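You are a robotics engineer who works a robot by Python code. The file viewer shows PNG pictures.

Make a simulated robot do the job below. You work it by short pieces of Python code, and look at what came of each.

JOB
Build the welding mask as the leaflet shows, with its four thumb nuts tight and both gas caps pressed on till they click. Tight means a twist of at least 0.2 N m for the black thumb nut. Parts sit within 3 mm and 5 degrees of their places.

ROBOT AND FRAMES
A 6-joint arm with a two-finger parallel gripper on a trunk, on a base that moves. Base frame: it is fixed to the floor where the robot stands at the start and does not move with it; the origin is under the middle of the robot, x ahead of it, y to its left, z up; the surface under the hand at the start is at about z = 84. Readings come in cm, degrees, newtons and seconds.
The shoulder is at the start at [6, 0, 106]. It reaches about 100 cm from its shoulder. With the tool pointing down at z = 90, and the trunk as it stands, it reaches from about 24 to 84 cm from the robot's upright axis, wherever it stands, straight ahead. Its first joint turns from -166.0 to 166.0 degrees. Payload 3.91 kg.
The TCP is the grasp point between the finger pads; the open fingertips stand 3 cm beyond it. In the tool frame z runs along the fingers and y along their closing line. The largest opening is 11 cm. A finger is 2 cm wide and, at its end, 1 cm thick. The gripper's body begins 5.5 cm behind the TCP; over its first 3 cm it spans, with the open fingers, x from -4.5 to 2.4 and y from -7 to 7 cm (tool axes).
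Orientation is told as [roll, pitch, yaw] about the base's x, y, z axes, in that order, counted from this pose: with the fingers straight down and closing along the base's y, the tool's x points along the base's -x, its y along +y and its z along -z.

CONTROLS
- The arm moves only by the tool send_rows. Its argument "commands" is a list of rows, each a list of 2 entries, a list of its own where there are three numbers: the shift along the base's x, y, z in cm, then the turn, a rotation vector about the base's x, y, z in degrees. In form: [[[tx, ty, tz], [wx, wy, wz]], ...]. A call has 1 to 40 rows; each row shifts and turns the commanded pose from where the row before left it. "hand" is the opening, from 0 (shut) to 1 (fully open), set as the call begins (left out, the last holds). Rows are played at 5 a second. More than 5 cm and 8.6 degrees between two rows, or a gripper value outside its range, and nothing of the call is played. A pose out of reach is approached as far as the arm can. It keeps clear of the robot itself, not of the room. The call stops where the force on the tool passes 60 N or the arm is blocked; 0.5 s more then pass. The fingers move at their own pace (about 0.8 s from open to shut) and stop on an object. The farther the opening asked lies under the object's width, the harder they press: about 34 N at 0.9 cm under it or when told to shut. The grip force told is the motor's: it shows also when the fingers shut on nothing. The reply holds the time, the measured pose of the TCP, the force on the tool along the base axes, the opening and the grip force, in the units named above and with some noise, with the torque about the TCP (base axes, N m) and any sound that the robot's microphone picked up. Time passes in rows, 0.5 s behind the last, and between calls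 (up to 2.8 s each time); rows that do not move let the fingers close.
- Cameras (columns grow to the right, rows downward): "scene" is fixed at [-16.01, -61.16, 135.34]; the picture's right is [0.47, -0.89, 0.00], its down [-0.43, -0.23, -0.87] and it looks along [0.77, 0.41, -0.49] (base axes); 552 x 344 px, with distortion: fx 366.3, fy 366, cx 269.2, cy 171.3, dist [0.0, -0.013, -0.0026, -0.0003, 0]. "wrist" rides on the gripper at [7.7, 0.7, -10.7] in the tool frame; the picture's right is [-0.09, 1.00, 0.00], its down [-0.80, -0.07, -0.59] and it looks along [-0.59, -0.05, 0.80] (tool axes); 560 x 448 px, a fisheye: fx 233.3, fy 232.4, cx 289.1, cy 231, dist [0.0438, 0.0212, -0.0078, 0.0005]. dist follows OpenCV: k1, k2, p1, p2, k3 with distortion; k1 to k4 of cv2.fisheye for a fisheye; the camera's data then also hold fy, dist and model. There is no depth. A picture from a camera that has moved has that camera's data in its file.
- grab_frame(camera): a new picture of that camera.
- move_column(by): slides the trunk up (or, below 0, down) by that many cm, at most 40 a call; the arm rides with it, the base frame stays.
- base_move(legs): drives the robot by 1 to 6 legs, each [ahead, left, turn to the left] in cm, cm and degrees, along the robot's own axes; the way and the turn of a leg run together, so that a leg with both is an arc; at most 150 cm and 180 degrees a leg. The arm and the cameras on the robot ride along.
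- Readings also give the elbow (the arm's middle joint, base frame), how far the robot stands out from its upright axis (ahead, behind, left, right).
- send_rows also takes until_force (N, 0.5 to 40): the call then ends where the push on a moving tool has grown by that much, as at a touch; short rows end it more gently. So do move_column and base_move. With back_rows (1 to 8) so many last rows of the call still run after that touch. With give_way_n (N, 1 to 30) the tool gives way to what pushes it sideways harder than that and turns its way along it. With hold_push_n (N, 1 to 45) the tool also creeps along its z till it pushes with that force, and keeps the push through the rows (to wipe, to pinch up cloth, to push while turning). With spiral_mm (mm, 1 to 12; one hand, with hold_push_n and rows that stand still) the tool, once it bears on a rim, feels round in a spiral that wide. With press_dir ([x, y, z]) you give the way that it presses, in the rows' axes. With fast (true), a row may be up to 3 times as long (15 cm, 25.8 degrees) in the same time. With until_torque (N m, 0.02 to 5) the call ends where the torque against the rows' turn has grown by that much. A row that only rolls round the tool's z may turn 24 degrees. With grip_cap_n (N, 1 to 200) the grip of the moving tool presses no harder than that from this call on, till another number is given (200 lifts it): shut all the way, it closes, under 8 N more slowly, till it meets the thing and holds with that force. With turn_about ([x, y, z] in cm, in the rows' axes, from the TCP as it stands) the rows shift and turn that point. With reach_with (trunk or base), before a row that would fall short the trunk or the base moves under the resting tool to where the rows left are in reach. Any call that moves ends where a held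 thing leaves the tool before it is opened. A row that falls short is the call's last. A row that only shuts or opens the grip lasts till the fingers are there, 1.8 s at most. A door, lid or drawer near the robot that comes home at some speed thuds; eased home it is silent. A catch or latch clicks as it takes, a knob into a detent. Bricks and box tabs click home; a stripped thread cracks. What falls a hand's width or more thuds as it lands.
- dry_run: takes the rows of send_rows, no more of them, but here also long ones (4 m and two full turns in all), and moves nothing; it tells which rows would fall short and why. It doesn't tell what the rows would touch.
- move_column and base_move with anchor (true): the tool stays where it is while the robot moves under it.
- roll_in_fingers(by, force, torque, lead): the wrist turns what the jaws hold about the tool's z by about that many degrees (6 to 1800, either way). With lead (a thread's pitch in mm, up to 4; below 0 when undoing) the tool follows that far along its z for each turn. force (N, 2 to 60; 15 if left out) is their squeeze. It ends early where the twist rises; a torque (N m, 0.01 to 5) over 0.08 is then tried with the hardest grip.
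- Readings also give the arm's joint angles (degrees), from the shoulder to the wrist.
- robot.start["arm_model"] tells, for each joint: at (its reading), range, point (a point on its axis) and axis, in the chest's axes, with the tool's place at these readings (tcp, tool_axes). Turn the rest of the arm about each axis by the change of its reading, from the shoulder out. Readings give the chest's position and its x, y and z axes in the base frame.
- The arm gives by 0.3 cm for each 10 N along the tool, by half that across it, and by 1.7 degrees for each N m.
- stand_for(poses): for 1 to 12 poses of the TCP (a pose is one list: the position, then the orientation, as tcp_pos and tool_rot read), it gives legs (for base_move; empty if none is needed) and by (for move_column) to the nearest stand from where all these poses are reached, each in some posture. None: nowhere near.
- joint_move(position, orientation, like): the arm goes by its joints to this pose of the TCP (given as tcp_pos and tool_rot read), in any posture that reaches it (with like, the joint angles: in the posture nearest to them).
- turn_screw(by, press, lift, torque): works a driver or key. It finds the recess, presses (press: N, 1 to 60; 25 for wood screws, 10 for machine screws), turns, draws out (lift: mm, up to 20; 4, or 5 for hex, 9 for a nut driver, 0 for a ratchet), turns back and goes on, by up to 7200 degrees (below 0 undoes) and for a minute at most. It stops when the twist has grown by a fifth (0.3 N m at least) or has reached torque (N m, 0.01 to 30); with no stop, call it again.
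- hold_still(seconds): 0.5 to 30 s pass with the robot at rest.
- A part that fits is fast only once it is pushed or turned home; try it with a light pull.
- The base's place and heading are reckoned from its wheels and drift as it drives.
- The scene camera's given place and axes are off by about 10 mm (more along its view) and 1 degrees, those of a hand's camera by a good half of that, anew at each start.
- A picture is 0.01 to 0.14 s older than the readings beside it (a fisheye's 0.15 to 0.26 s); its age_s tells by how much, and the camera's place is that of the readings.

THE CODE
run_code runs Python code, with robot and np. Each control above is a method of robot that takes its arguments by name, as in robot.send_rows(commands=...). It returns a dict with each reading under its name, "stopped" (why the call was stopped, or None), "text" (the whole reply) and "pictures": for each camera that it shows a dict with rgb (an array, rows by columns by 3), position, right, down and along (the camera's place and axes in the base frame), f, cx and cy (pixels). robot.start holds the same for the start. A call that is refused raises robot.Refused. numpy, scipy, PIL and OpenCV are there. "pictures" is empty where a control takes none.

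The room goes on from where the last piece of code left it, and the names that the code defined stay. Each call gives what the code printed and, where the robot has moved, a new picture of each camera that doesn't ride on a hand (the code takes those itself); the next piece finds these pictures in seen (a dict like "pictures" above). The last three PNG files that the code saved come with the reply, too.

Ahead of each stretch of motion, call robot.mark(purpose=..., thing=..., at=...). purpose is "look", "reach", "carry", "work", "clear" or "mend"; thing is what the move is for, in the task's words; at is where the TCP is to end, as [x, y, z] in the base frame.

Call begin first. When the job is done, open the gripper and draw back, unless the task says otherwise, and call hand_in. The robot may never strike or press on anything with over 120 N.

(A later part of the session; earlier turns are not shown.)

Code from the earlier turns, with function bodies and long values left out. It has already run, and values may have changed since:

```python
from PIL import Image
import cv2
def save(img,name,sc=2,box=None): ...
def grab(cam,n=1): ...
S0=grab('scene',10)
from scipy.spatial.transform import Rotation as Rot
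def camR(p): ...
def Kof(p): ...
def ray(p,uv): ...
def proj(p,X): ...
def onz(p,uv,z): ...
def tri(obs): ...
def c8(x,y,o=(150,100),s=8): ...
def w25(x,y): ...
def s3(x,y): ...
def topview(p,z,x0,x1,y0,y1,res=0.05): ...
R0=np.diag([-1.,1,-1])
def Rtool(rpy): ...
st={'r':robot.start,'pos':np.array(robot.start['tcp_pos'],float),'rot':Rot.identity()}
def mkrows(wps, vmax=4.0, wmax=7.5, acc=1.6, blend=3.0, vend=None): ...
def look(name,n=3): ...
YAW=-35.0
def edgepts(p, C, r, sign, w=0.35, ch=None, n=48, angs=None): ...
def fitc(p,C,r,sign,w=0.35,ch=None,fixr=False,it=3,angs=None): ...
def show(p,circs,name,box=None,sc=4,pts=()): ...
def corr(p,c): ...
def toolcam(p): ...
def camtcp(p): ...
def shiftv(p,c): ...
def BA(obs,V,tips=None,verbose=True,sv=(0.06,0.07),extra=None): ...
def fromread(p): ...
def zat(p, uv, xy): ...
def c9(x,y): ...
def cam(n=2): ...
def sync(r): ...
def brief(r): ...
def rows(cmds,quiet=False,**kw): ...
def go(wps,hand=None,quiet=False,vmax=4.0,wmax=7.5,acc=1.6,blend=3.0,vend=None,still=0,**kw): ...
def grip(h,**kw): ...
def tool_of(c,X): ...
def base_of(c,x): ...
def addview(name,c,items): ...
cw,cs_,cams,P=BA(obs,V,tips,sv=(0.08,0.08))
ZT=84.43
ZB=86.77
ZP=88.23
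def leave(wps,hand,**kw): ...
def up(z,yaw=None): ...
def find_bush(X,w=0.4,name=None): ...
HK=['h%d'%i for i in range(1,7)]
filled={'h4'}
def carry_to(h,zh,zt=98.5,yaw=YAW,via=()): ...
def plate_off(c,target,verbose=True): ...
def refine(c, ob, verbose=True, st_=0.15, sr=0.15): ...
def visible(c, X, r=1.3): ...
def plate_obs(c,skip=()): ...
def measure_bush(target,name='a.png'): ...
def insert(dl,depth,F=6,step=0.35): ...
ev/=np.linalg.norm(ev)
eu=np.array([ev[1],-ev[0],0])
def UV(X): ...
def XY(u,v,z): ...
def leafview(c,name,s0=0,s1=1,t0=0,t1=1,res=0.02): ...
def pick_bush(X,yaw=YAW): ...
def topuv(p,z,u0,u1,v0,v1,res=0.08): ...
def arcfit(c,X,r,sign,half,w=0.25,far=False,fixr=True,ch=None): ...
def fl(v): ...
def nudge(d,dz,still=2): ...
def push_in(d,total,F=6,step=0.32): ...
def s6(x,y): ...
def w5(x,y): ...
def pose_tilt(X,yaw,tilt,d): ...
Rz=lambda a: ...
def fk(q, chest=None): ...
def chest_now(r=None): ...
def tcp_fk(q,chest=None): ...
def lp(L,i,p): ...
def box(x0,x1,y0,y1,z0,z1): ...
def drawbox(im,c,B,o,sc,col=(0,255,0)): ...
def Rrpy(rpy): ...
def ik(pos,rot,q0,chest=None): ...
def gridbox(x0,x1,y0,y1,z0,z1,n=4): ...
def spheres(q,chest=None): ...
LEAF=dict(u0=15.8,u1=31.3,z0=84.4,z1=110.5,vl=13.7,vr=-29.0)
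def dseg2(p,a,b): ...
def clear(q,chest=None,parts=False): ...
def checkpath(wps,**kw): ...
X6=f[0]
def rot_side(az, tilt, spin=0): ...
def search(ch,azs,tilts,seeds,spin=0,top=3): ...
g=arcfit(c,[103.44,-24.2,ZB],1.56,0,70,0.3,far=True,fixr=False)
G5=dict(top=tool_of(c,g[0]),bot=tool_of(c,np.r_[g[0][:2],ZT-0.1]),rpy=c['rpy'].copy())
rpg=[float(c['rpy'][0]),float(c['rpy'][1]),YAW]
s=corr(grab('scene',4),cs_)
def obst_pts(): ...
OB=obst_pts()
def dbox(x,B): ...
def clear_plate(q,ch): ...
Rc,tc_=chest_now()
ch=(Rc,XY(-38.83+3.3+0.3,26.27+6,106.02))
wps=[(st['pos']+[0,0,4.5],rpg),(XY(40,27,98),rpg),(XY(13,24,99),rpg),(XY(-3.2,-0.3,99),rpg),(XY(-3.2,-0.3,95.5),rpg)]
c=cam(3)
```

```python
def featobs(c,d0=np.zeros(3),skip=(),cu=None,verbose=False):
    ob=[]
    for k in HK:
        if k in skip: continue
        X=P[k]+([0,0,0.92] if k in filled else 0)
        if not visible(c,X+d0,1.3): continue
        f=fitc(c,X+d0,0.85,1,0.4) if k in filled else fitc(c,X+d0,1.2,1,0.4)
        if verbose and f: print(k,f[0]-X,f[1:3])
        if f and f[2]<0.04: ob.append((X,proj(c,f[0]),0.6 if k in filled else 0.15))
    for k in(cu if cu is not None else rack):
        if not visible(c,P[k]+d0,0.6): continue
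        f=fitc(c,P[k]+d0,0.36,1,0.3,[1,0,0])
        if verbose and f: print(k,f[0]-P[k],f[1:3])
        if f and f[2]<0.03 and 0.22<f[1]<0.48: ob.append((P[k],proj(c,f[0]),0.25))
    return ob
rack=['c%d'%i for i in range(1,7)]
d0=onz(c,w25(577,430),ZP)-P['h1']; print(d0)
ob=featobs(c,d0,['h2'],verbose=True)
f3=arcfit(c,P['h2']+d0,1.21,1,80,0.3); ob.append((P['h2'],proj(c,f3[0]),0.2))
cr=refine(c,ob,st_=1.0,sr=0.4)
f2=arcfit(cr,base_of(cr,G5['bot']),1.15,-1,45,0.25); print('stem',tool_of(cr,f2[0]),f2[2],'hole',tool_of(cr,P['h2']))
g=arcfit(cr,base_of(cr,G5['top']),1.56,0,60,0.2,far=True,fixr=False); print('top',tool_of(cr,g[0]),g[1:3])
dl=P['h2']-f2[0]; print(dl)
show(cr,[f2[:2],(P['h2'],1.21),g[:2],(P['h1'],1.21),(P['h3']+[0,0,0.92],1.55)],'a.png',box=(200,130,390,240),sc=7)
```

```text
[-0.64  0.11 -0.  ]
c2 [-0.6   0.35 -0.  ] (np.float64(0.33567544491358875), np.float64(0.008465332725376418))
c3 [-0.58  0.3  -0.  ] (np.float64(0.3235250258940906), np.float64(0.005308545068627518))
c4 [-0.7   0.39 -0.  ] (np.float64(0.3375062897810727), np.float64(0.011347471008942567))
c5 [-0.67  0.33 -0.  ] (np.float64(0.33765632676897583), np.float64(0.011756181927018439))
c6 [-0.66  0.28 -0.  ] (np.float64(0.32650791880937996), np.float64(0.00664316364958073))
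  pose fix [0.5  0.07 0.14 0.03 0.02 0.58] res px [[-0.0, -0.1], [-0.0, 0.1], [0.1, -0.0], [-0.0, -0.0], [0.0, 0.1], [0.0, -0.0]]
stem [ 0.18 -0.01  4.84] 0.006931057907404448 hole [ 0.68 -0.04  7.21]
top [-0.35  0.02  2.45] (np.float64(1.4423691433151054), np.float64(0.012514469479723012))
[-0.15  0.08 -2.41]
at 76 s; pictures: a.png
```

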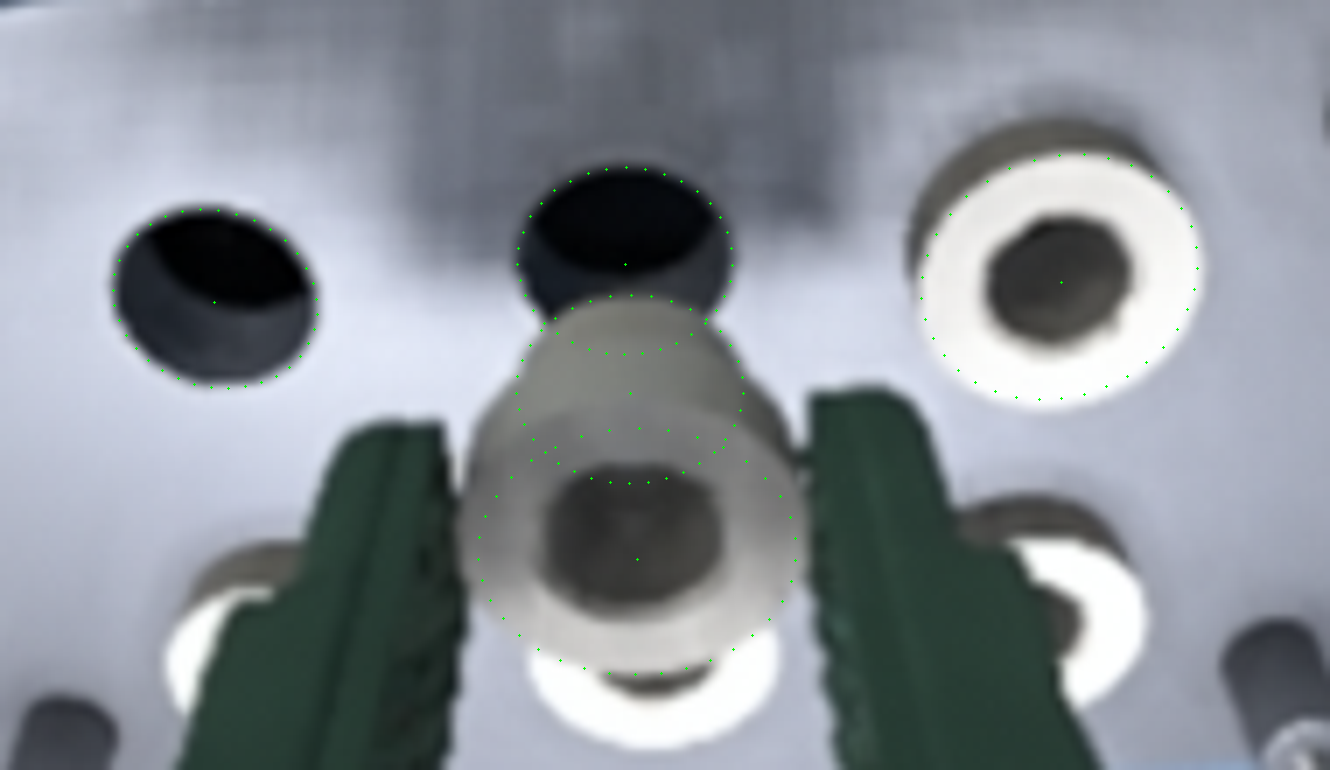

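```python
stem=tool_of(cr,f2[0]); off=cr['tcp']-c['tcp']
nudge(dl,dl[2]+0.4)
c=cam(3); d0=-off*[1,1,0]
ob=featobs(c,d0+[-0.1,0.25,0],['h2'])
f3=arcfit(c,P['h2']+[-0.55,0.02,-0.12],1.21,1,55,0.25); ob.append((P['h2'],proj(c,f3[0]),0.2))
cr=refine(c,ob,st_=1.0,sr=0.4)
dl=P['h2']-base_of(cr,stem); print(dl)
show(cr,[(base_of(cr,stem),1.15),(P['h2'],1.21),(P['h1'],1.21)],'a.png',box=(200,130,390,240),sc=7)
if np.linalg.norm(dl[:2])<0.2: push_in(dl*0.9,-dl[2]+1.8)
c=cam(2); save(c['rgb'],'b.png',6,(200,110,385,250))
```

```text
t 77.1 tcp [ 49.57 -13.22  93.11] [  0.2  -7.8 -35.1] F [-0.5, 0.0, 0.0] M [0.02, -0.02, -0.02] gap 3.08 grip 30.2 stopped None
   ['mean force: [0.14, 0.23, -0.7]']
  pose fix [0.58 0.01 0.21 0.13 0.09 0.48] res px [[0.0, 0.1], [0.1, -0.0], [-0.1, -0.1], [-0.0, 0.1], [0.0, -0.0]]
[-0.    0.01 -0.27]
t 79.0 tcp [ 49.76 -13.28  91.4 ] [  0.   -7.8 -34.9] F [-1.7, -1.3, 2.4] M [-0.04, 0.07, -0.02] gap 3.08 grip 30.7 stopped None
down by 1.71
at 79 s; pictures: scene, a.png, b.png
```

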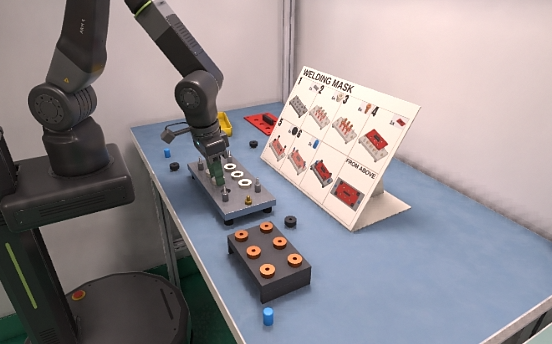

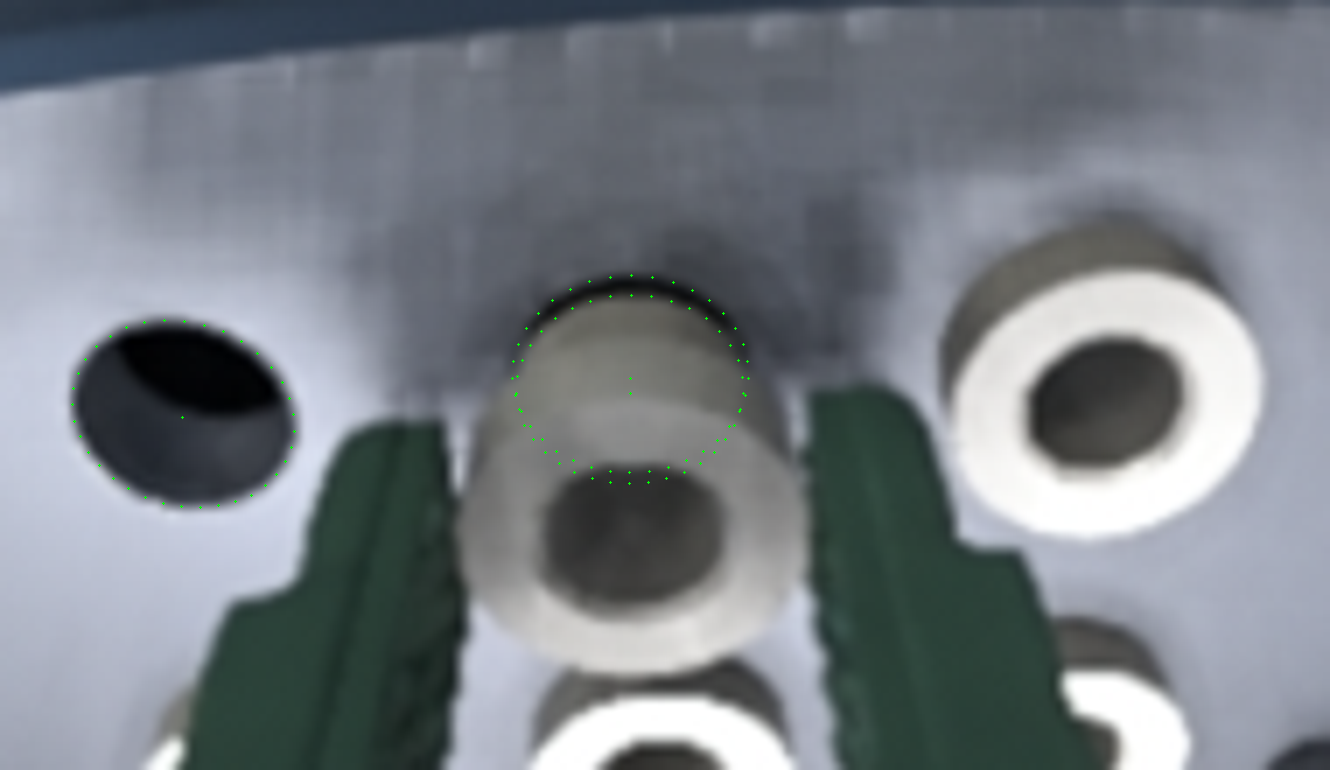

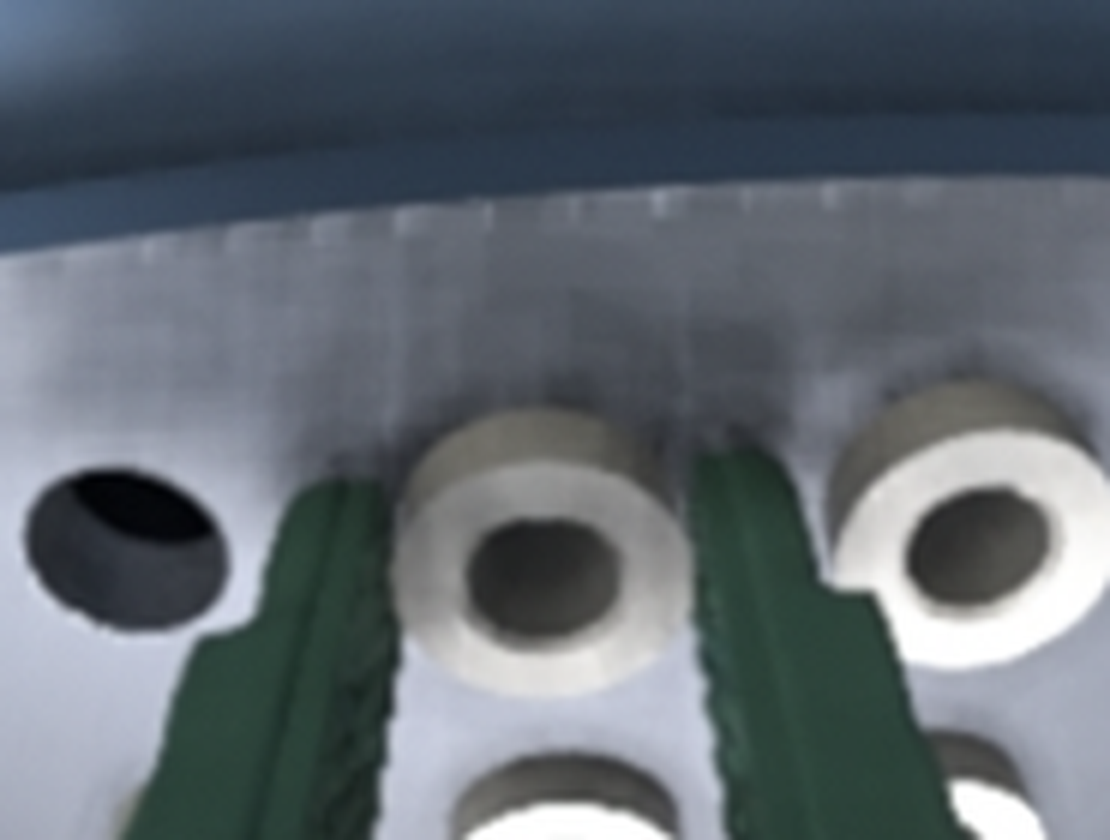

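```python
filled.add('h2')
def toR(y): return y if isinstance(y,Rot) else Rot.from_euler('xyz',[0,0,y] if np.isscalar(y) else y,degrees=True)
def mkrows(wps,vmax=4.0,wmax=7.5,acc=1.6,blend=3.0,vend=None,start=None):
    p0,q0=start or (st['pos'].copy(),st['rot'])
    P_=[p0];Q=[q0]
    for p,y in wps: P_.append(np.array(p,float)); Q.append(Q[-1] if y is None else toR(y))
    rv=[np.degrees((q*q0.inv()).as_rotvec()) for q in Q]
    X=np.c_[np.array(P_),np.array(rv)]
    def L(a,b): return max(np.linalg.norm(b[:3]-a[:3]),np.linalg.norm(b[3:]-a[3:])*vmax/wmax,1e-6)
    pts=[X[0]]
    for i in range(1,len(X)-1):
        l1=L(X[i-1],X[i]);l2=L(X[i],X[i+1])
        a=X[i]+(X[i-1]-X[i])*min(blend/l1,0.5); b=X[i]+(X[i+1]-X[i])*min(blend/l2,0.5)
        for t in np.linspace(0,1,9): pts.append((1-t)**2*a+2*t*(1-t)*X[i]+t*t*b)
    pts.append(X[-1]); pts=np.array(pts)
    s=np.r_[0,np.cumsum([L(pts[i],pts[i+1]) for i in range(len(pts)-1)])]
    n=1; ae=acc if vend is None else vend
    while True:
        v=np.array([min(vmax,acc*(k+0.7),ae*(n-k-0.4)) for k in range(n)])
        if v.sum()>=s[-1]: break
        n+=1
    ss=np.r_[0,np.cumsum(v)]*s[-1]/v.sum()
    Y=np.array([np.interp(ss,s,pts[:,j]) for j in range(6)]).T
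    Rs=Rot.from_rotvec(np.radians(Y[:,3:]))
    return [[(Y[k+1,:3]-Y[k,:3]).round(4).tolist(),np.degrees((Rs[k+1]*Rs[k].inv()).as_rotvec()).round(4).tolist()] for k in range(n)],P_[-1],Q[-1]
def checkpath(wps,start=None,q=None,ch=None,plate=False,verbose=False,**kw):
    rw,_,_=mkrows(wps,start=start,**kw); p,R=start or (st['pos'].copy(),st['rot']); q=np.array(st['r']['joint angles'] if q is None else q); worst={}; dq=0
    ch=ch or chest_now()
    for t,w in rw:
        p=p+t; R=Rot.from_rotvec(np.radians(w))*R; qn,e=ik(p,R,q,ch); dq=max(dq,np.abs(qn-q).max()); q=qn
        if e>0.05: print('  ik miss',UV(p),round(e,2))
        d=clear(q,ch,parts=True)
        if plate: d.update({'P'+k:v for k,v in clear_plate(q,ch).items()})
        if verbose: print('   ',UV(p).round(1),q.round(0),d)
        for k,v in d.items(): worst[k]=min(worst.get(k,9),v)
    print(len(rw),'rows; end q',q.round(0),'max dq',round(dq,1),'clearances:',worst)
    if start is None: print(robot.dry_run(commands=rw)['text'])
    return q
LEAF['vl']=13.8; WALL=52.2
Rc,tc_=chest_now(); ch2=(Rc,XY(-38.83+3.3+0.3,26.27+6,106.02))
R6,z6=rot_side(-87,57); Rt6=R6.as_matrix()@R0
g6=np.r_[X6[:2],86.2]-Rt6@[-0.45,0,2.6]
start=(XY(0,6,99),toR([0,-4,-25]))
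wps=[(XY(12,26,100),20.0),(XY(33,31,98),rot_side(-87,15)[0]),(XY(45,18,95),rot_side(-87,45)[0]),(g6+4*ev+[0,0,4],R6),(g6,R6)]
q=checkpath(wps,start=start,q=[40,24,0,107,8,43,-46],ch=ch2,verbose=True,blend=6)
```

```text
[ 0.6  6.9 99. ] [ 32.  25.   0. 105.   4.  47. -47.] {}
    [ 1.9  9.2 99.2] [ 28.  25.   0. 106.   3.  47. -47.] {}
    [ 3.9 12.5 99.3] [ 22.  25.   0. 106.   2.  47. -48.] {}
    [ 5.9 15.8 99.5] [ 16.  25.   0. 105.   2.  48. -49.] {}
    [ 7.9 19.1 99.7] [ 10.  25.   0. 104.   1.  49. -51.] {}
    [ 9.9 22.4 99.8] [  5.  27.   0. 102.   0.  51. -52.] {}
    [12.5 25.  99.8] [  1.  29.   0.  99.  -1.  52. -54.] {}
    [15.8 26.7 99.6] [ -2.  32.   0.  94.  -3.  55. -57.] {}
    [19.5 27.8 99.3] [ -5.  36.   0.  88.  -7.  57. -60.] {}
    [23.4 28.7 98.9] [ -6.  41.   0.  82. -10.  60. -64.] {}
    [27.2 29.6 98.5] [ -8.  45.   0.  75. -12.  62. -69.] {}
    [31.2 29.9 98.1] [ -9.  50.   0.  68. -16.  65. -73.] {}
    [34.9 28.5 97.5] [ -8.  55.   0.  61. -22.  68. -75.] {}
    [37.8 25.8 96.8] [ -7.  60.   0.  55. -29.  70. -74.] {}
    [40.4 23.  96.1] [ -6.  64.   0.  50. -36.  72. -73.] {}
    [42.9 19.9 95.5] [ -4.  69.   0.  44. -42.  73. -73.] {'body-wall': 3.4}
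    [44.5 16.3 94.8] [ -2.  73.   0.  39. -47.  74. -74.] {'wrist-wall': 3.3, 'body-wall': 1.8}
    [45.2 12.4 94.1] [  0.  76.   0.  37. -51.  73. -75.] {'wrist-wall': 2.7, 'body-wall': 1.1}
    [45.4  8.5 93.5] [  3.  77.   0.  36. -55.  71. -75.] {'wrist-wall': 2.6, 'body-wall': 1.0}
    [45.5  4.6 92.9] [  6.  80.   0.  33. -58.  70. -76.] {'wrist-wall': 2.5, 'body-wall': 0.8}
    [45.7  0.7 92.1] [  9.  82.   0.  30. -60.  68. -77.] {'wrist-wall': 2.4, 'body-wall': 0.7}
    [45.7 -3.  90.4] [ 11.  86.   0.  26. -62.  67. -78.] {'fore-leaf': 2.4, 'wrist-wall': 2.3, 'body-wall': 0.6}
    [45.7 -4.8 88.7] [ 13.  88.   0.  23. -62.  66. -80.] {'fore-leaf': 1.2, 'wrist-wall': 2.3, 'body-wall': 0.6, 'body-table': 3.5}
    [45.7 -5.5 88. ] [ 13.  90.   0.  21. -62.  66. -80.] {'fore-leaf': 0.8, 'wrist-wall': 2.4, 'body-wall': 0.6, 'body-table': 2.8}
24 rows; end q [ 13.  90.   0.  21. -62.  66. -80.] max dq 7.8 clearances: {'body-wall': 0.6, 'wrist-wall': 2.3, 'fore-leaf': 0.8, 'body-table': 2.8}
at 79 s; pictures: none, as the robot has not moved
```

```python
SN=corr(grab('scene',4),cs_); q=np.array(st['r']['joint angles'])
im=np.array(Image.fromarray(SN['rgb']).crop((90,0,260,180)).resize((170*7,180*7),Image.BICUBIC))
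S=spheres(q)
for X in np.r_[S['fore'][3::3],S['fore'][-1:],S['wrist'][[0,3]]]:
    Xt=X[:3]+[0.55,0.04,0.15]
    uv=(proj(SN,Xt)+0.5-[90,0])*7; d=(Xt-SN['position'])@SN['along']
    cv2.circle(im,(int(uv[0]),int(uv[1])),3,(0,255,0),-1); cv2.circle(im,(int(uv[0]),int(uv[1])),int(X[3]*366/d*7),(0,255,0),1)
Image.fromarray(im).save('a.png')
```

```text
at 79 s; pictures: a.png
```

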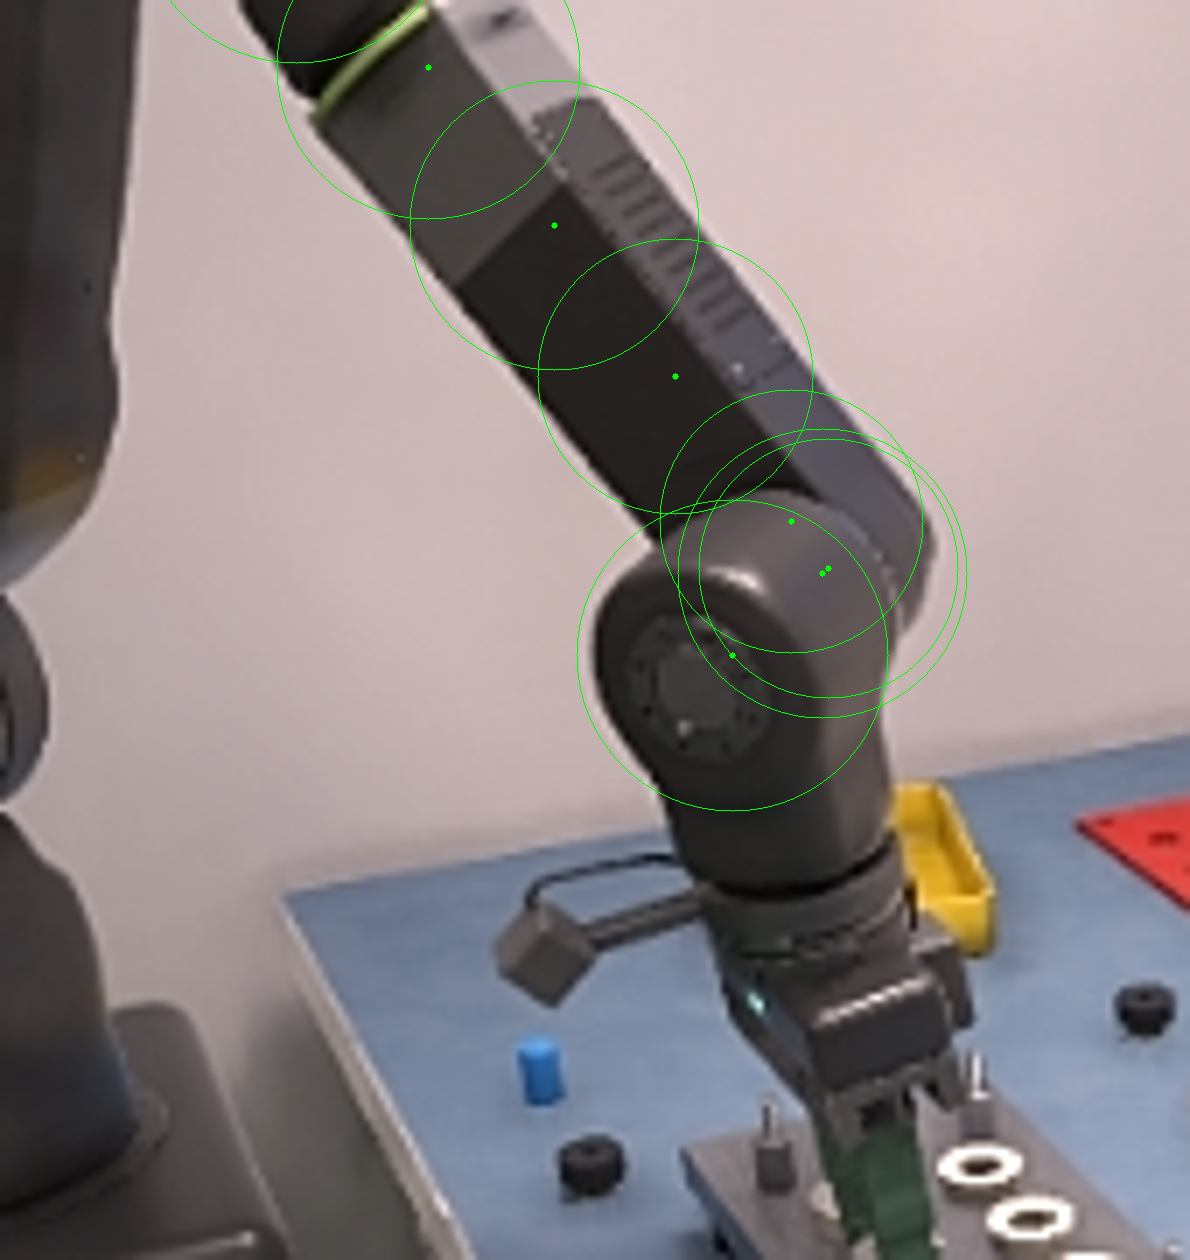

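```python
robot.mark(purpose='clear',thing='white bush',at=fl(XY(0,3,99)))
leave([up(97.5,None),(XY(-1,2,99),[0,-4,-28])],0.34,blend=2,still=0)
robot.mark(purpose='reach',thing='white bush',at=fl(g6))
r=robot.base_move(legs=[[3.3,6.7,0]]); sync(r); brief(r)
print(r['robot x, y, heading'],UV(np.r_[r['robot x, y, heading'][:2],0]),UV(st['pos']))
r=robot.hold_still(seconds=0.5); sync(r)
c=cam(3); save(c['rgb'],'a.png',2.5)
ob=featobs(c,np.array([-0.55,0,-0.1]),verbose=True); cr=refine(c,ob,st_=1.0,sr=0.4)
R6,z6=rot_side(-89,60); Rt6=R6.as_matrix()@R0
g6=np.r_[X6[:2],86.2]-Rt6@[-0.45,0,2.65]
wps6=[(XY(12,26,100),20.0),(XY(33,31,98),rot_side(-87,15)[0]),(XY(44.5,18,95),rot_side(-87,48)[0]),(g6+5*ev-0.4*eu+[0,0,3.5],R6)]
q=checkpath(wps6+[(g6,R6)],blend=6)
```

```text
t 81.1 tcp [ 53.01 -12.78  98.94] [ -0.1  -4.3 -28. ] F [0.4, 0.0, 0.0] M [-0.03, -0.01, 0.04] gap 3.79 grip 0.0 stopped None
t 82.5 tcp [59.36 -9.14 98.97] [ -0.2  -4.2 -27.9] F [-0.5, -0.5, -0.8] M [-0.02, -0.01, -0.01] gap 3.79 grip 0.1 stopped None
[43.1, 32.3, -35.2] [-34.95  33.22   0.  ] [ 2.16  8.62 98.97]
h1 [-0.54 -0.09 -0.1 ] (np.float64(1.2093432482613549), np.float64(0.005223398413248703))
h2 [-0.44 -0.05 -0.1 ] (np.float64(0.803976408074909), np.float64(0.00499214900195788))
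h3 [-0.38 -0.04 -0.1 ] (np.float64(0.8312942268150658), np.float64(0.010900092265744565))
h4 [-0.58 -0.16 -0.1 ] (np.float64(0.7964680810454676), np.float64(0.007890709878590751))
h5 [-0.49 -0.16 -0.1 ] (np.float64(0.8010863138729384), np.float64(0.004932087411395503))
h6 [-0.44 -0.16 -0.1 ] (np.float64(0.8188992582146672), np.float64(0.010467360010299465))
  pose fix [ 0.4   0.08 -0.05  0.12 -0.05  0.58] res px [[0.0, -0.0], [-0.5, -0.0], [-0.6, -0.2], [0.2, 0.3], [0.2, 0.0], [0.4, 0.1]]
25 rows; end q [ 14.  93.   0.  15. -64.  69. -81.] max dq 7.0 clearances: {'body-wall': 0.4, 'wrist-wall': 1.7, 'fore-leaf': 1.8, 'fore-wall': 3.5, 'body-table': 2.4, 'fore-table': 3.9, 'wrist-table': 3.8}
every row is in reach
at 83 s; pictures: scene, a.png
```

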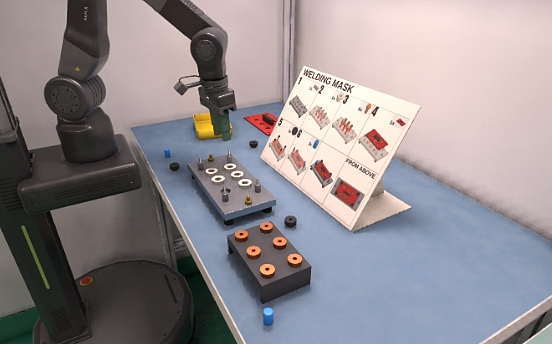

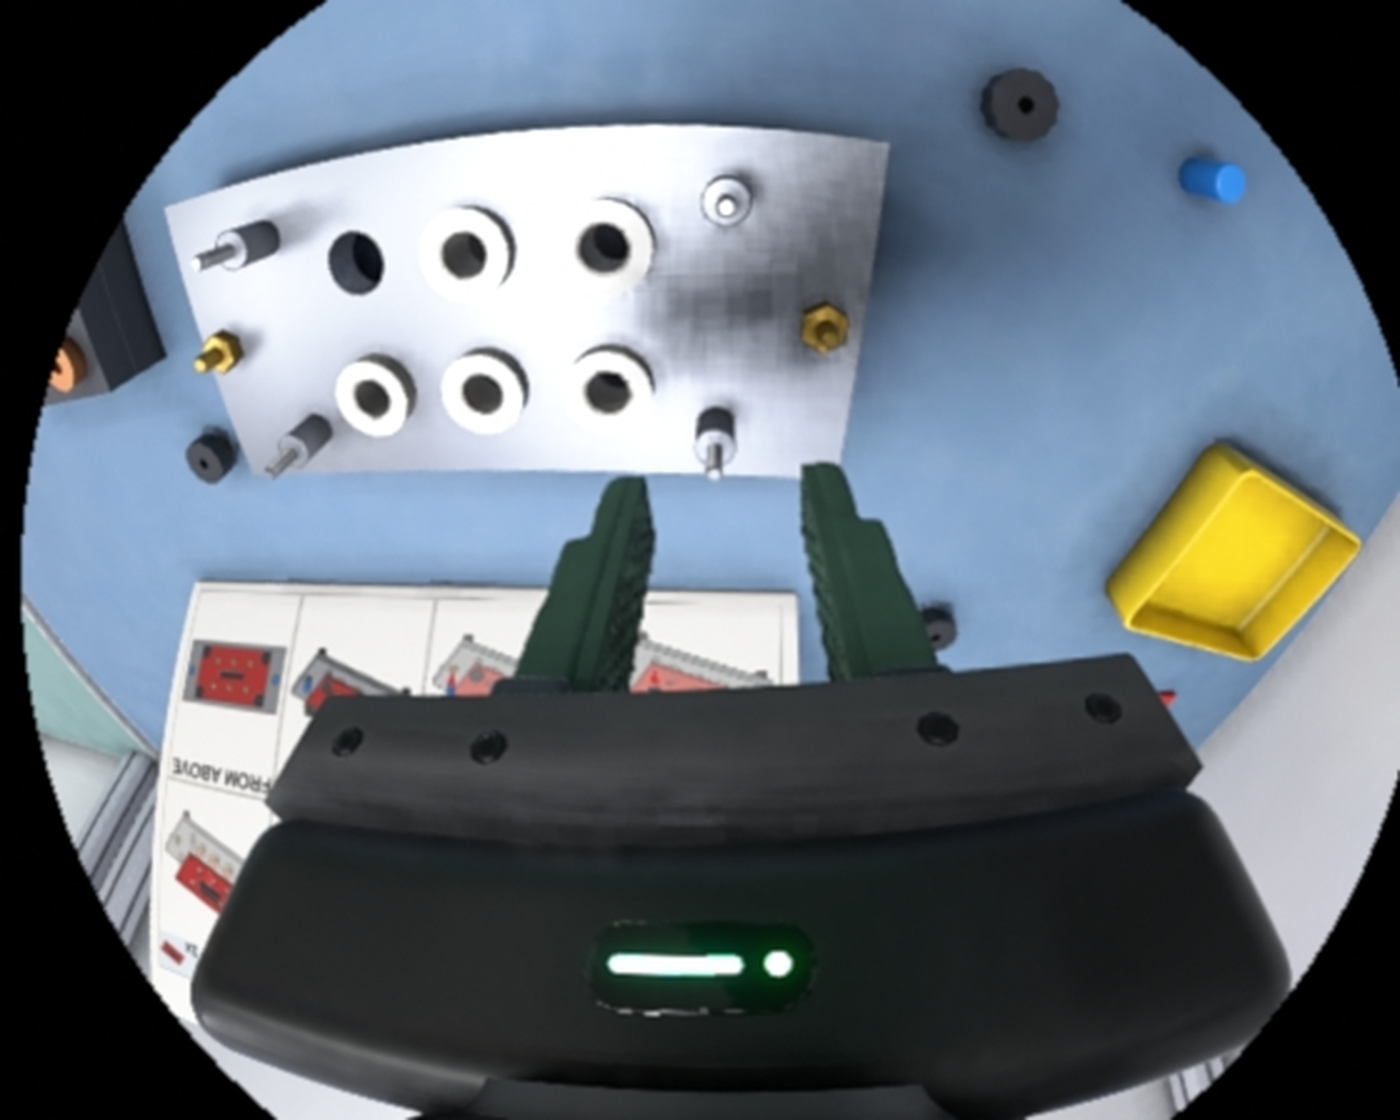

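```python
L7=c; L7r=cr
R6,z6=rot_side(-87.5,60); Rt6=R6.as_matrix()@R0
g6=np.r_[X6[:2],86.2]-Rt6@[-0.45,0,2.65]
wps6=[(XY(12,26,100),20.0),(XY(33,31,98),rot_side(-87,15)[0]),(XY(44,18,95),rot_side(-87,48)[0]),(g6+5*ev-0.6*eu+[0,0,3.5],R6)]
robot.mark(purpose='reach',thing='white bush',at=fl(g6))
go(wps6,blend=6,vmax=3.4,wmax=7,vend=0.6,still=2,hand=0.44)
print(st['r']['joint angles'],UV(st['pos']),clear(np.array(st['r']['joint angles']),parts=True))
c=cam(3); save(c['rgb'],'a.png',2.5); L8=c
f=fitc(c,X6,0.85,1,0.6); f=fitc(c,f[0],0.85,1,0.3); g=fitc(c,f[0],1.58,-1,0.2); print(UV(f[0]),f[1:3],UV(g[0]),g[1:3])
show(c,[f[:2],g[:2]],'b.png',sc=6)
```

```text
t 89.0 tcp [ 89.48 -41.26  91.19] [-0.4 59.9 57.3] F [-0.5, 1.3, -0.4] M [0.02, 0.02, -0.02] gap 4.87 grip 0.0 stopped None
   ['mean force: [-0.12, -0.31, 0.34]']
[10.4, 83.3, 0.0, 31.7, -66.2, 67.0, -73.1] [45.26 -0.4  91.19] {'wrist-wall': 2.7, 'body-wall': 1.1}
[46.02 -7.65 86.77] (np.float64(0.8013012099064146), np.float64(0.00857872332756826)) [46.04 -7.74 86.77] (np.float64(1.6173270522722767), np.float64(0.006391607785039777))
at 89 s; pictures: scene, a.png, b.png
```

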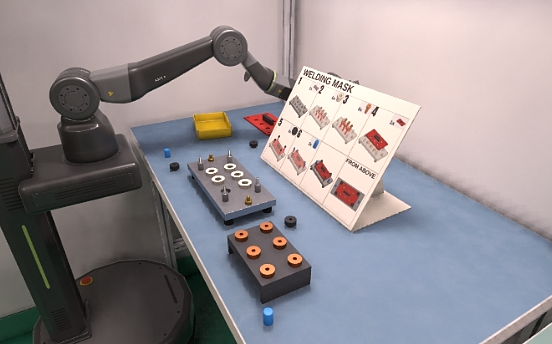

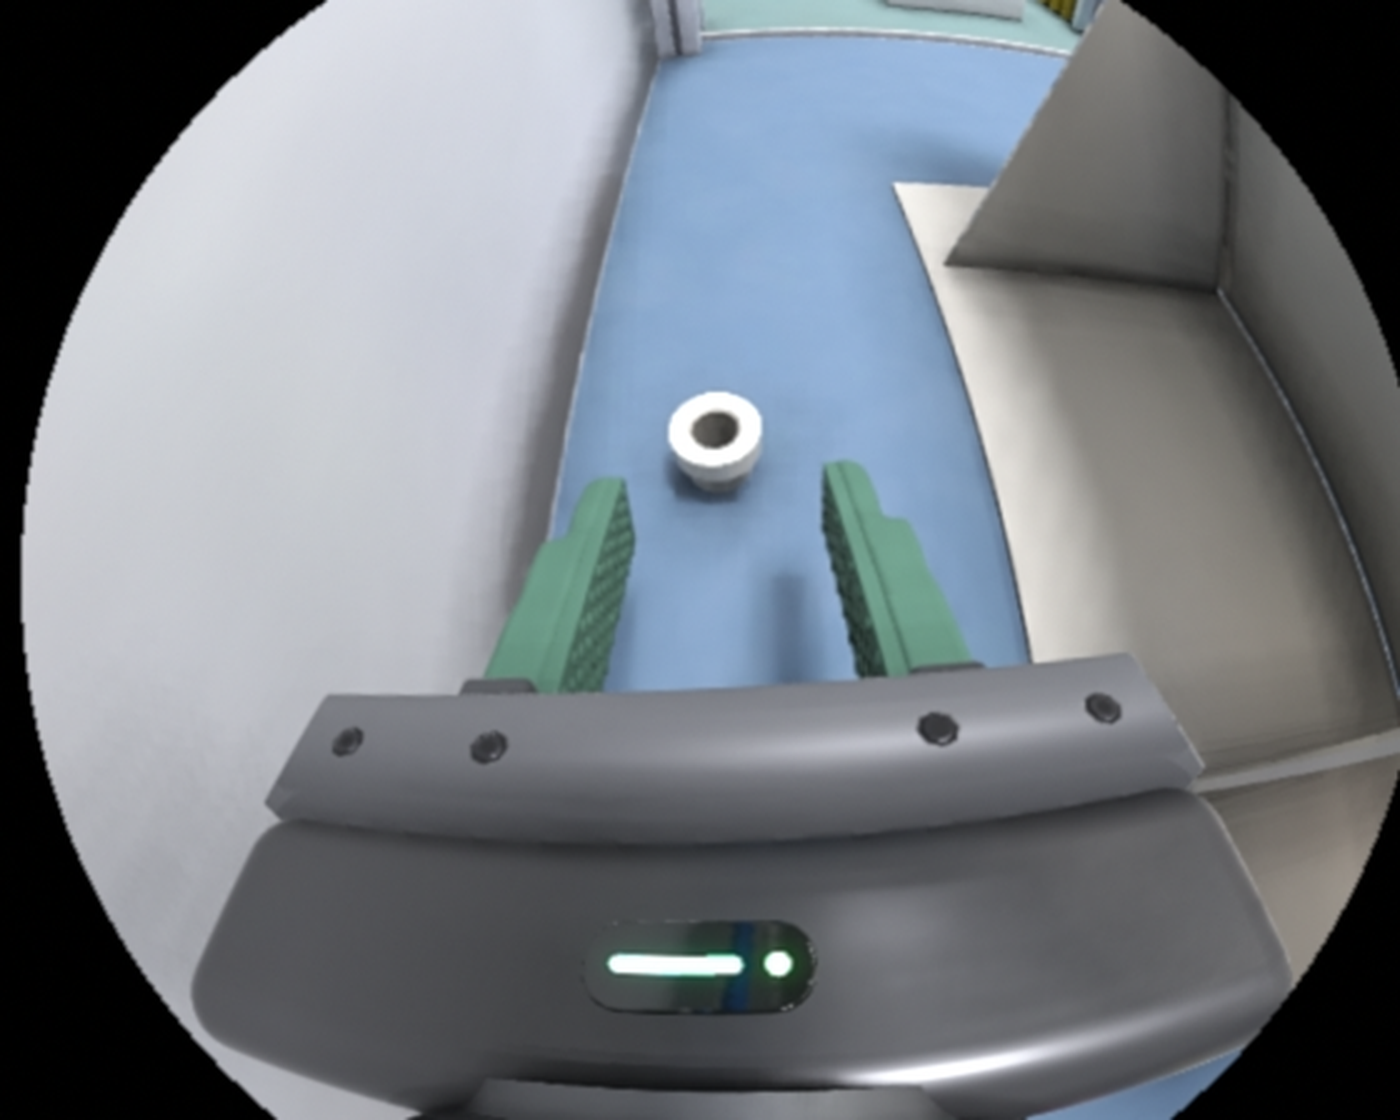

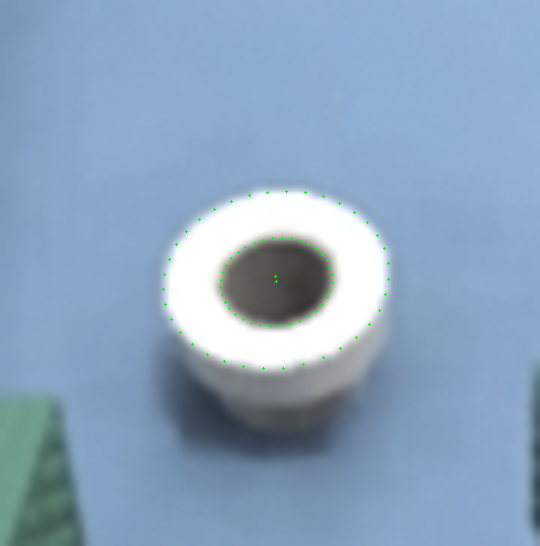

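```python
SREF=grab('scene',4)
def leafshift():
    s=grab('scene',4); out=[]
    for b in((262,130,300,175),(305,62,345,100),(335,180,375,232)):
        a=cv2.cvtColor(S0['rgb'],cv2.COLOR_RGB2GRAY)[b[1]:b[3],b[0]:b[2]].astype(np.float32); d=cv2.cvtColor(s['rgb'],cv2.COLOR_RGB2GRAY)[b[1]:b[3],b[0]:b[2]].astype(np.float32)
        out.append(np.round(cv2.phaseCorrelate(a,d,cv2.createHanningWindow(a.shape[::-1],cv2.CV_32F))[0],2).tolist())
    return out
print(leafshift())
X6=(f[0]+g[0])/2
g6=np.r_[X6[:2],86.2]-Rt6@[-0.45,0,2.65]
checkpath([(g6+1.8*ev+[0,0,1.5],R6),(g6,R6)],vmax=1.2,vend=0.4)
go([(g6+1.8*ev+[0,0,1.5],R6),(g6,R6)],vmax=1.2,acc=0.8,vend=0.4,still=2)
print(leafshift(),st['r']['joint angles'])
c=cam(3); L9=c
f=fitc(c,X6,0.85,1,0.4); g=fitc(c,f[0],1.58,-1,0.2); print(UV(f[0]),f[1:3],UV(g[0]),g[1:3],tool_of(c,np.r_[g[0][:2],86.3]))
print(tri([(L8,proj(L8,X6)),(c,proj(c,(f[0]+g[0])/2))]))
show(c,[f[:2],g[:2]],'b.png',box=(220,130,365,250),sc=7)
```

```text
[[-0.06, 0.5], [-0.02, 0.03], [-0.02, -0.08]]
7 rows; end q [ 14.  91.   0.  19. -65.  66. -79.] max dq 2.6 clearances: {'wrist-wall': 2.0, 'body-wall': 0.4, 'fore-leaf': 1.3, 'body-table': 2.4, 'fore-table': 3.9, 'wrist-table': 3.9}
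every row is in reach
t 91.8 tcp [ 87.04 -45.99  88.2 ] [ 0.4 60.2 57.5] F [0.9, 0.1, -0.3] M [0.0, -0.01, 0.0] gap 4.87 grip 0.0 stopped None
   ['mean force: [-0.12, -0.16, 0.05]']
[[-0.09, 0.5], [0.01, -0.0], [0.03, -0.02]] [14.0, 91.8, 0.0, 17.6, -65.0, 67.0, -80.1]
[45.96 -7.74 86.77] (np.float64(0.8255310571831429), np.float64(0.007392938575458308)) [45.98 -7.81 86.77] (np.float64(1.6190886347544617), np.float64(0.007618612896887256)) [-0.59  0.07  2.8 ]
(array([ 85.79, -47.87,  86.48]), [array([ 0.4, -0.1]), array([-0.6,  0.1])])
at 92 s; pictures: scene, b.png
```

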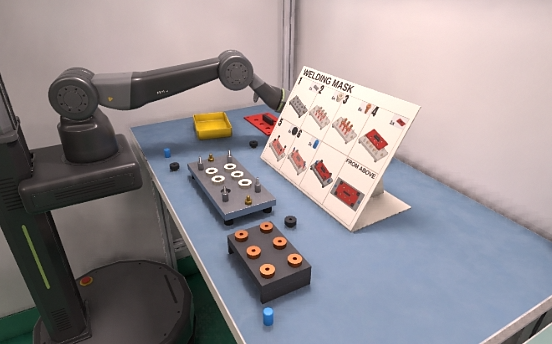

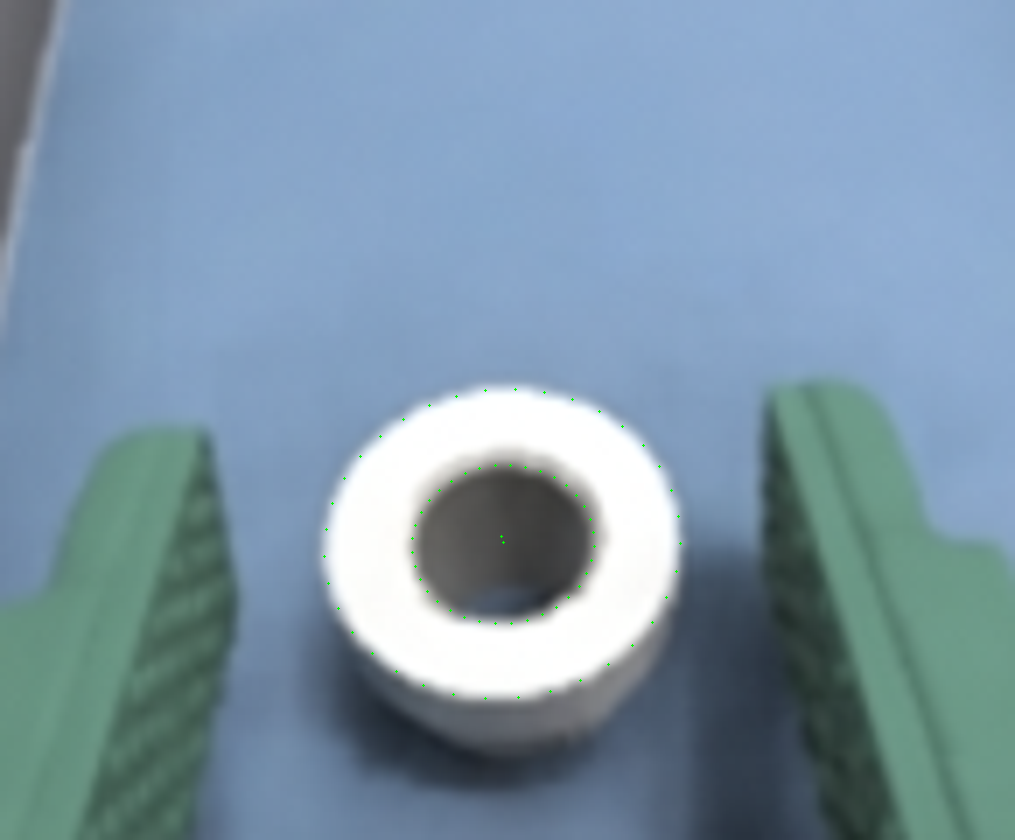

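```python
d=Rt6@np.array([-0.22,0.03,0.35]); print(d)
rows([[fl(d),[0,0,0]]],quiet=True)
r=grip(0.2); c=cam(3); G6c=c
f=fitc(c,X6,0.85,1,0.4); g=fitc(c,f[0],1.58,-1,0.2); print(UV(g[0]),g[1:3],tool_of(c,np.r_[g[0][:2],86.3]),leafshift())
G6=dict(top=tool_of(c,g[0]),bot=tool_of(c,np.r_[g[0][:2],ZB-2.4]),rpy=c['rpy'].copy(),uv=proj(c,g[0])); print(G6)
show(c,[f[:2],g[:2]],'b.png',box=(220,130,365,250),sc=7)
# plan the way back and the leaning insertion
Rg=toR(c['rpy'])
for daz in(0,-8,-14):
    Ri=Rot.from_euler('z',daz,degrees=True)*Rg; Rti=Ri.as_matrix()@R0
    pin=P['h1']+[-0.45,-0.08,-0.8]-Rti@G6['bot']
    wb=[(st['pos']+2*ev+[0,0,3],Rg),(XY(44,20,96),Rg),(XY(36,31,99),Rg),(XY(12,28,101),Rg),(pin+[0,0,9],Ri),(pin,Ri)]
    q=checkpath(wb,plate=True,blend=5,verbose=(daz==-8))
```

```text
[-0.13 -0.15 -0.37]
t 93.2 tcp [ 86.82 -46.07  87.81] [ 0.6 60.1 57.5] F [0.3, 0.5, 1.1] M [0.02, 0.0, -0.02] gap 3.05 grip 29.9 stopped None
   ['mean force: [-0.13, -0.02, 0.51]']
[45.89 -7.83 86.77] (np.float64(1.6033902701072362), np.float64(0.006946068825289697)) [-0.33  0.01  2.47] [[-0.08, 0.49], [-0.01, -0.0], [0.05, -0.01]]
{'top': array([0.08, 0.01, 2.23]), 'bot': array([-2.  , -0.  ,  3.43]), 'rpy': array([ 0.61, 60.14, 57.55]), 'uv': array([289.77, 205.26])}
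29 rows; end q [  45.   51.    0.  127. -136.   58.   -2.] max dq 10.0 clearances: {'fore-leaf': 1.6, 'fore-wall': 4.0, 'wrist-wall': 1.9, 'body-wall': 0.5, 'body-table': 3.1, 'Pbody': 0.1, 'Pwrist': 0.9}
every row is in reach
    [45.8 -5.2 88.7] [ 14.  91.   0.  20. -65.  67. -79.] {'fore-leaf': 1.6, 'fore-wall': 4.0, 'wrist-wall': 1.9, 'body-wall': 0.5, 'body-table': 3.1}
    [45.8 -3.3 90.5] [ 12.  87.   0.  24. -65.  68. -78.] {'fore-leaf': 2.8, 'wrist-wall': 2.0, 'body-wall': 0.5}
    [45.5  0.4 91.7] [ 10.  84.   0.  30. -66.  69. -74.] {'wrist-wall': 2.2, 'body-wall': 0.8}
    [45.2  4.3 92.6] [  7.  81.   0.  35. -65.  70. -71.] {'wrist-wall': 2.4, 'body-wall': 1.1}
    [44.9  8.1 93.4] [  4.  79.   0.  38. -65.  72. -69.] {'wrist-wall': 2.7, 'body-wall': 1.4}
    [44.6 11.9 94.2] [  1.  77.   0.  40. -64.  75. -67.] {'wrist-wall': 3.0, 'body-wall': 1.7}
    [44.3 15.8 95.1] [ -2.  76.   0.  42. -63.  77. -66.] {'wrist-wall': 3.2, 'body-wall': 2.0}
    [43.5 19.5 95.9] [ -5.  74.   0.  45. -62.  79. -64.] {'body-wall': 2.8}
    [41.8 23.  96.8] [ -8.  71.   0.  49. -61.  80. -61.] {}
    [39.6 26.1 97.7] [-11.  68.   0.  54. -60.  82. -58.] {}
    [37.  29.  98.5] [-14.  65.   0.  60. -59.  83. -54.] {}
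    [33.5 30.4 99.2] [-16.  61.   0.  68. -58.  82. -50.] {}
    [29.6 30.2 99.5] [-17.  56.   0.  77. -58.  80. -46.] {}
    [25.7 29.7 99.9] [-18.  52.   0.  85. -58.  78. -42.] {}
    [ 21.8  29.2 100.2] [-19.  49.   0.  93. -59.  77. -38.] {}
    [ 17.9  28.7 100.5] [-20.  45.   0. 100. -59.  75. -35.] {}
    [ 14.1  27.8 100.8] [-20.  42.   0. 107. -59.  74. -31.] {}
    [ 11.   25.4 100.9] [-18.  39.   0. 113. -61.  71. -29.] {}
    [  9.1  21.9 100.8] [-13.  38.   0. 117. -65.  69. -27.] {}
    [  7.5  18.4 100.7] [ -8.  36.   0. 120. -70.  66. -25.] {}
    [  5.8  14.8 100.5] [ -1.  36.   0. 123. -76.  63. -24.] {}
    [  4.1  11.2 100.4] [  6.  35.   0. 125. -82.  61. -23.] {}
    [  2.4   7.7 100.3] [ 14.  35.   0. 126. -89.  59. -22.] {}
    [  0.7   4.1 100.1] [ 22.  35.   0. 127. -96.  56. -21.] {}
    [ -0.9   0.6 100. ] [  30.   35.    0.  126. -103.   54.  -21.] {}
    [-2.4 -2.5 98.2] [  37.   39.    0.  126. -111.   53.  -17.] {}
    [-2.7 -3.1 94.3] [  39.   45.    0.  125. -117.   55.  -10.] {'Pbody': 2.9, 'Pwrist': 4.4}
    [-2.7 -3.1 91.8] [  39.   49.    0.  124. -120.   57.   -6.] {'Pbody': 0.7, 'Pwrist': 2.2}
    [-2.7 -3.1 90.9] [  39.   51.    0.  124. -121.   58.   -5.] {'Pbody': -0.1, 'Pwrist': 1.5}
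29 rows; end q [  39.   51.    0.  124. -121.   58.   -5.] max dq 8.9 clearances: {'fore-leaf': 1.6, 'fore-wall': 4.0, 'wrist-wall': 1.9, 'body-wall': 0.5, 'body-table': 3.1, 'Pbody': -0.1, 'Pwrist': 1.5}
every row is in reach
29 rows; end q [  36.   51.    0.  122. -110.   58.   -8.] max dq 8.9 clearances: {'fore-leaf': 1.6, 'fore-wall': 4.0, 'wrist-wall': 1.9, 'body-wall': 0.5, 'body-table': 3.1, 'Pbody': -0.3, 'Pwrist': 2.2}
every row is in reach
at 93 s; pictures: scene, b.png
```

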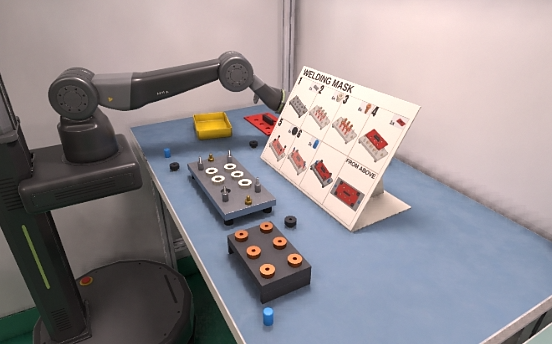

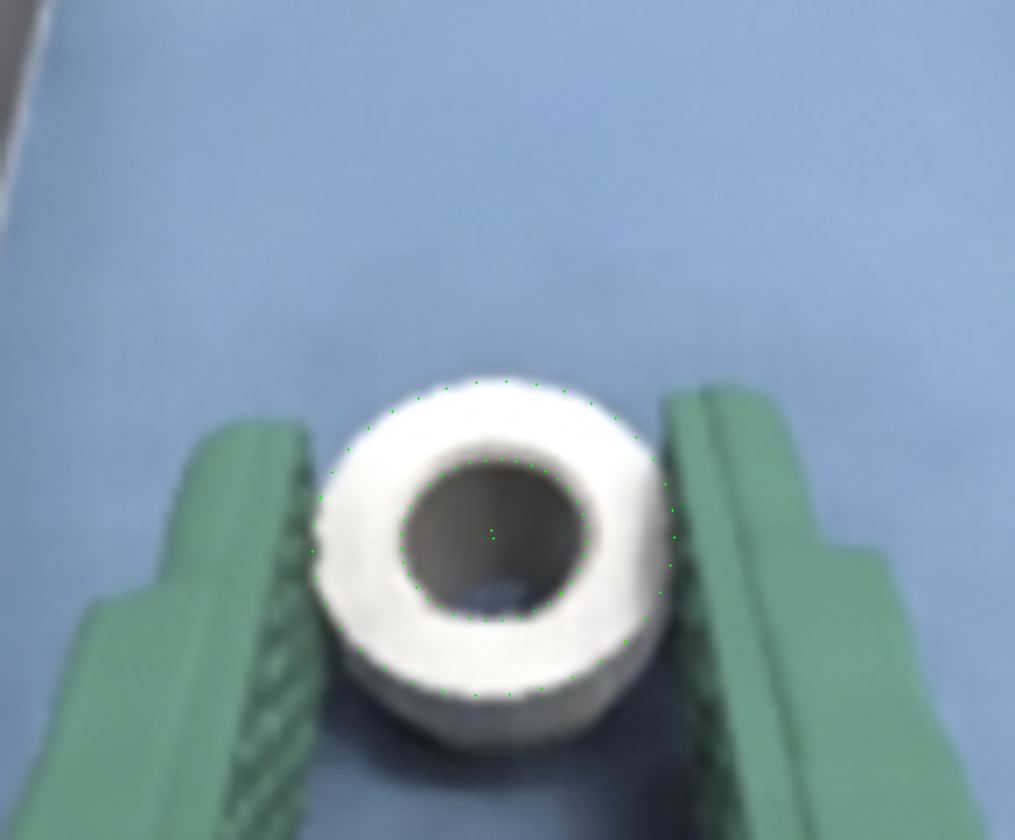

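```python
Ri=Rot.from_euler('z',-14,degrees=True)*Rg; Rti=Ri.as_matrix()@R0
pin=P['h1']+[-0.45,-0.08,0]-Rti@G6['bot']
wb=[(st['pos']+2*ev-0.3*eu+[0,0,3],Rg),(XY(43,20,96),Rg),(XY(34,23,98),Rg),(XY(12,21,99.5),Rg),(pin+[0,0,7.5],Ri),(pin+[0,0,2.2],Ri)]
q=checkpath(wb,plate=True,blend=5,vmax=3.4)
robot.mark(purpose='carry',thing='white bush',at=fl(pin-[0,0,0.8]))
go(wb,blend=5,vmax=3.4,acc=1.1,vend=0.8,still=2)
print(leafshift(),st['r']['joint angles'])
c=cam(3); save(c['rgb'],'a.png',2.5)
```

```text
29 rows; end q [  36.   47.    0.  122. -107.   56.  -12.] max dq 8.0 clearances: {'fore-leaf': 1.5, 'wrist-wall': 2.0, 'body-wall': 0.6, 'body-table': 3.1, 'Pbody': 2.3, 'Pwrist': 4.5}
every row is in reach
t 100.4 tcp [ 48.75 -16.16  93.87] [ 0.7 59.7 44. ] F [-0.3, 0.4, 0.5] M [-0.01, 0.02, 0.0] gap 3.05 grip 29.7 stopped None
   ['mean force: [-0.02, -0.26, -0.42]']
[[-0.01, 0.5], [-0.0, 0.0], [0.06, -0.03]] [35.3, 46.7, 0.0, 122.1, -106.9, 55.9, -12.7]
at 100 s; pictures: scene, a.png
```

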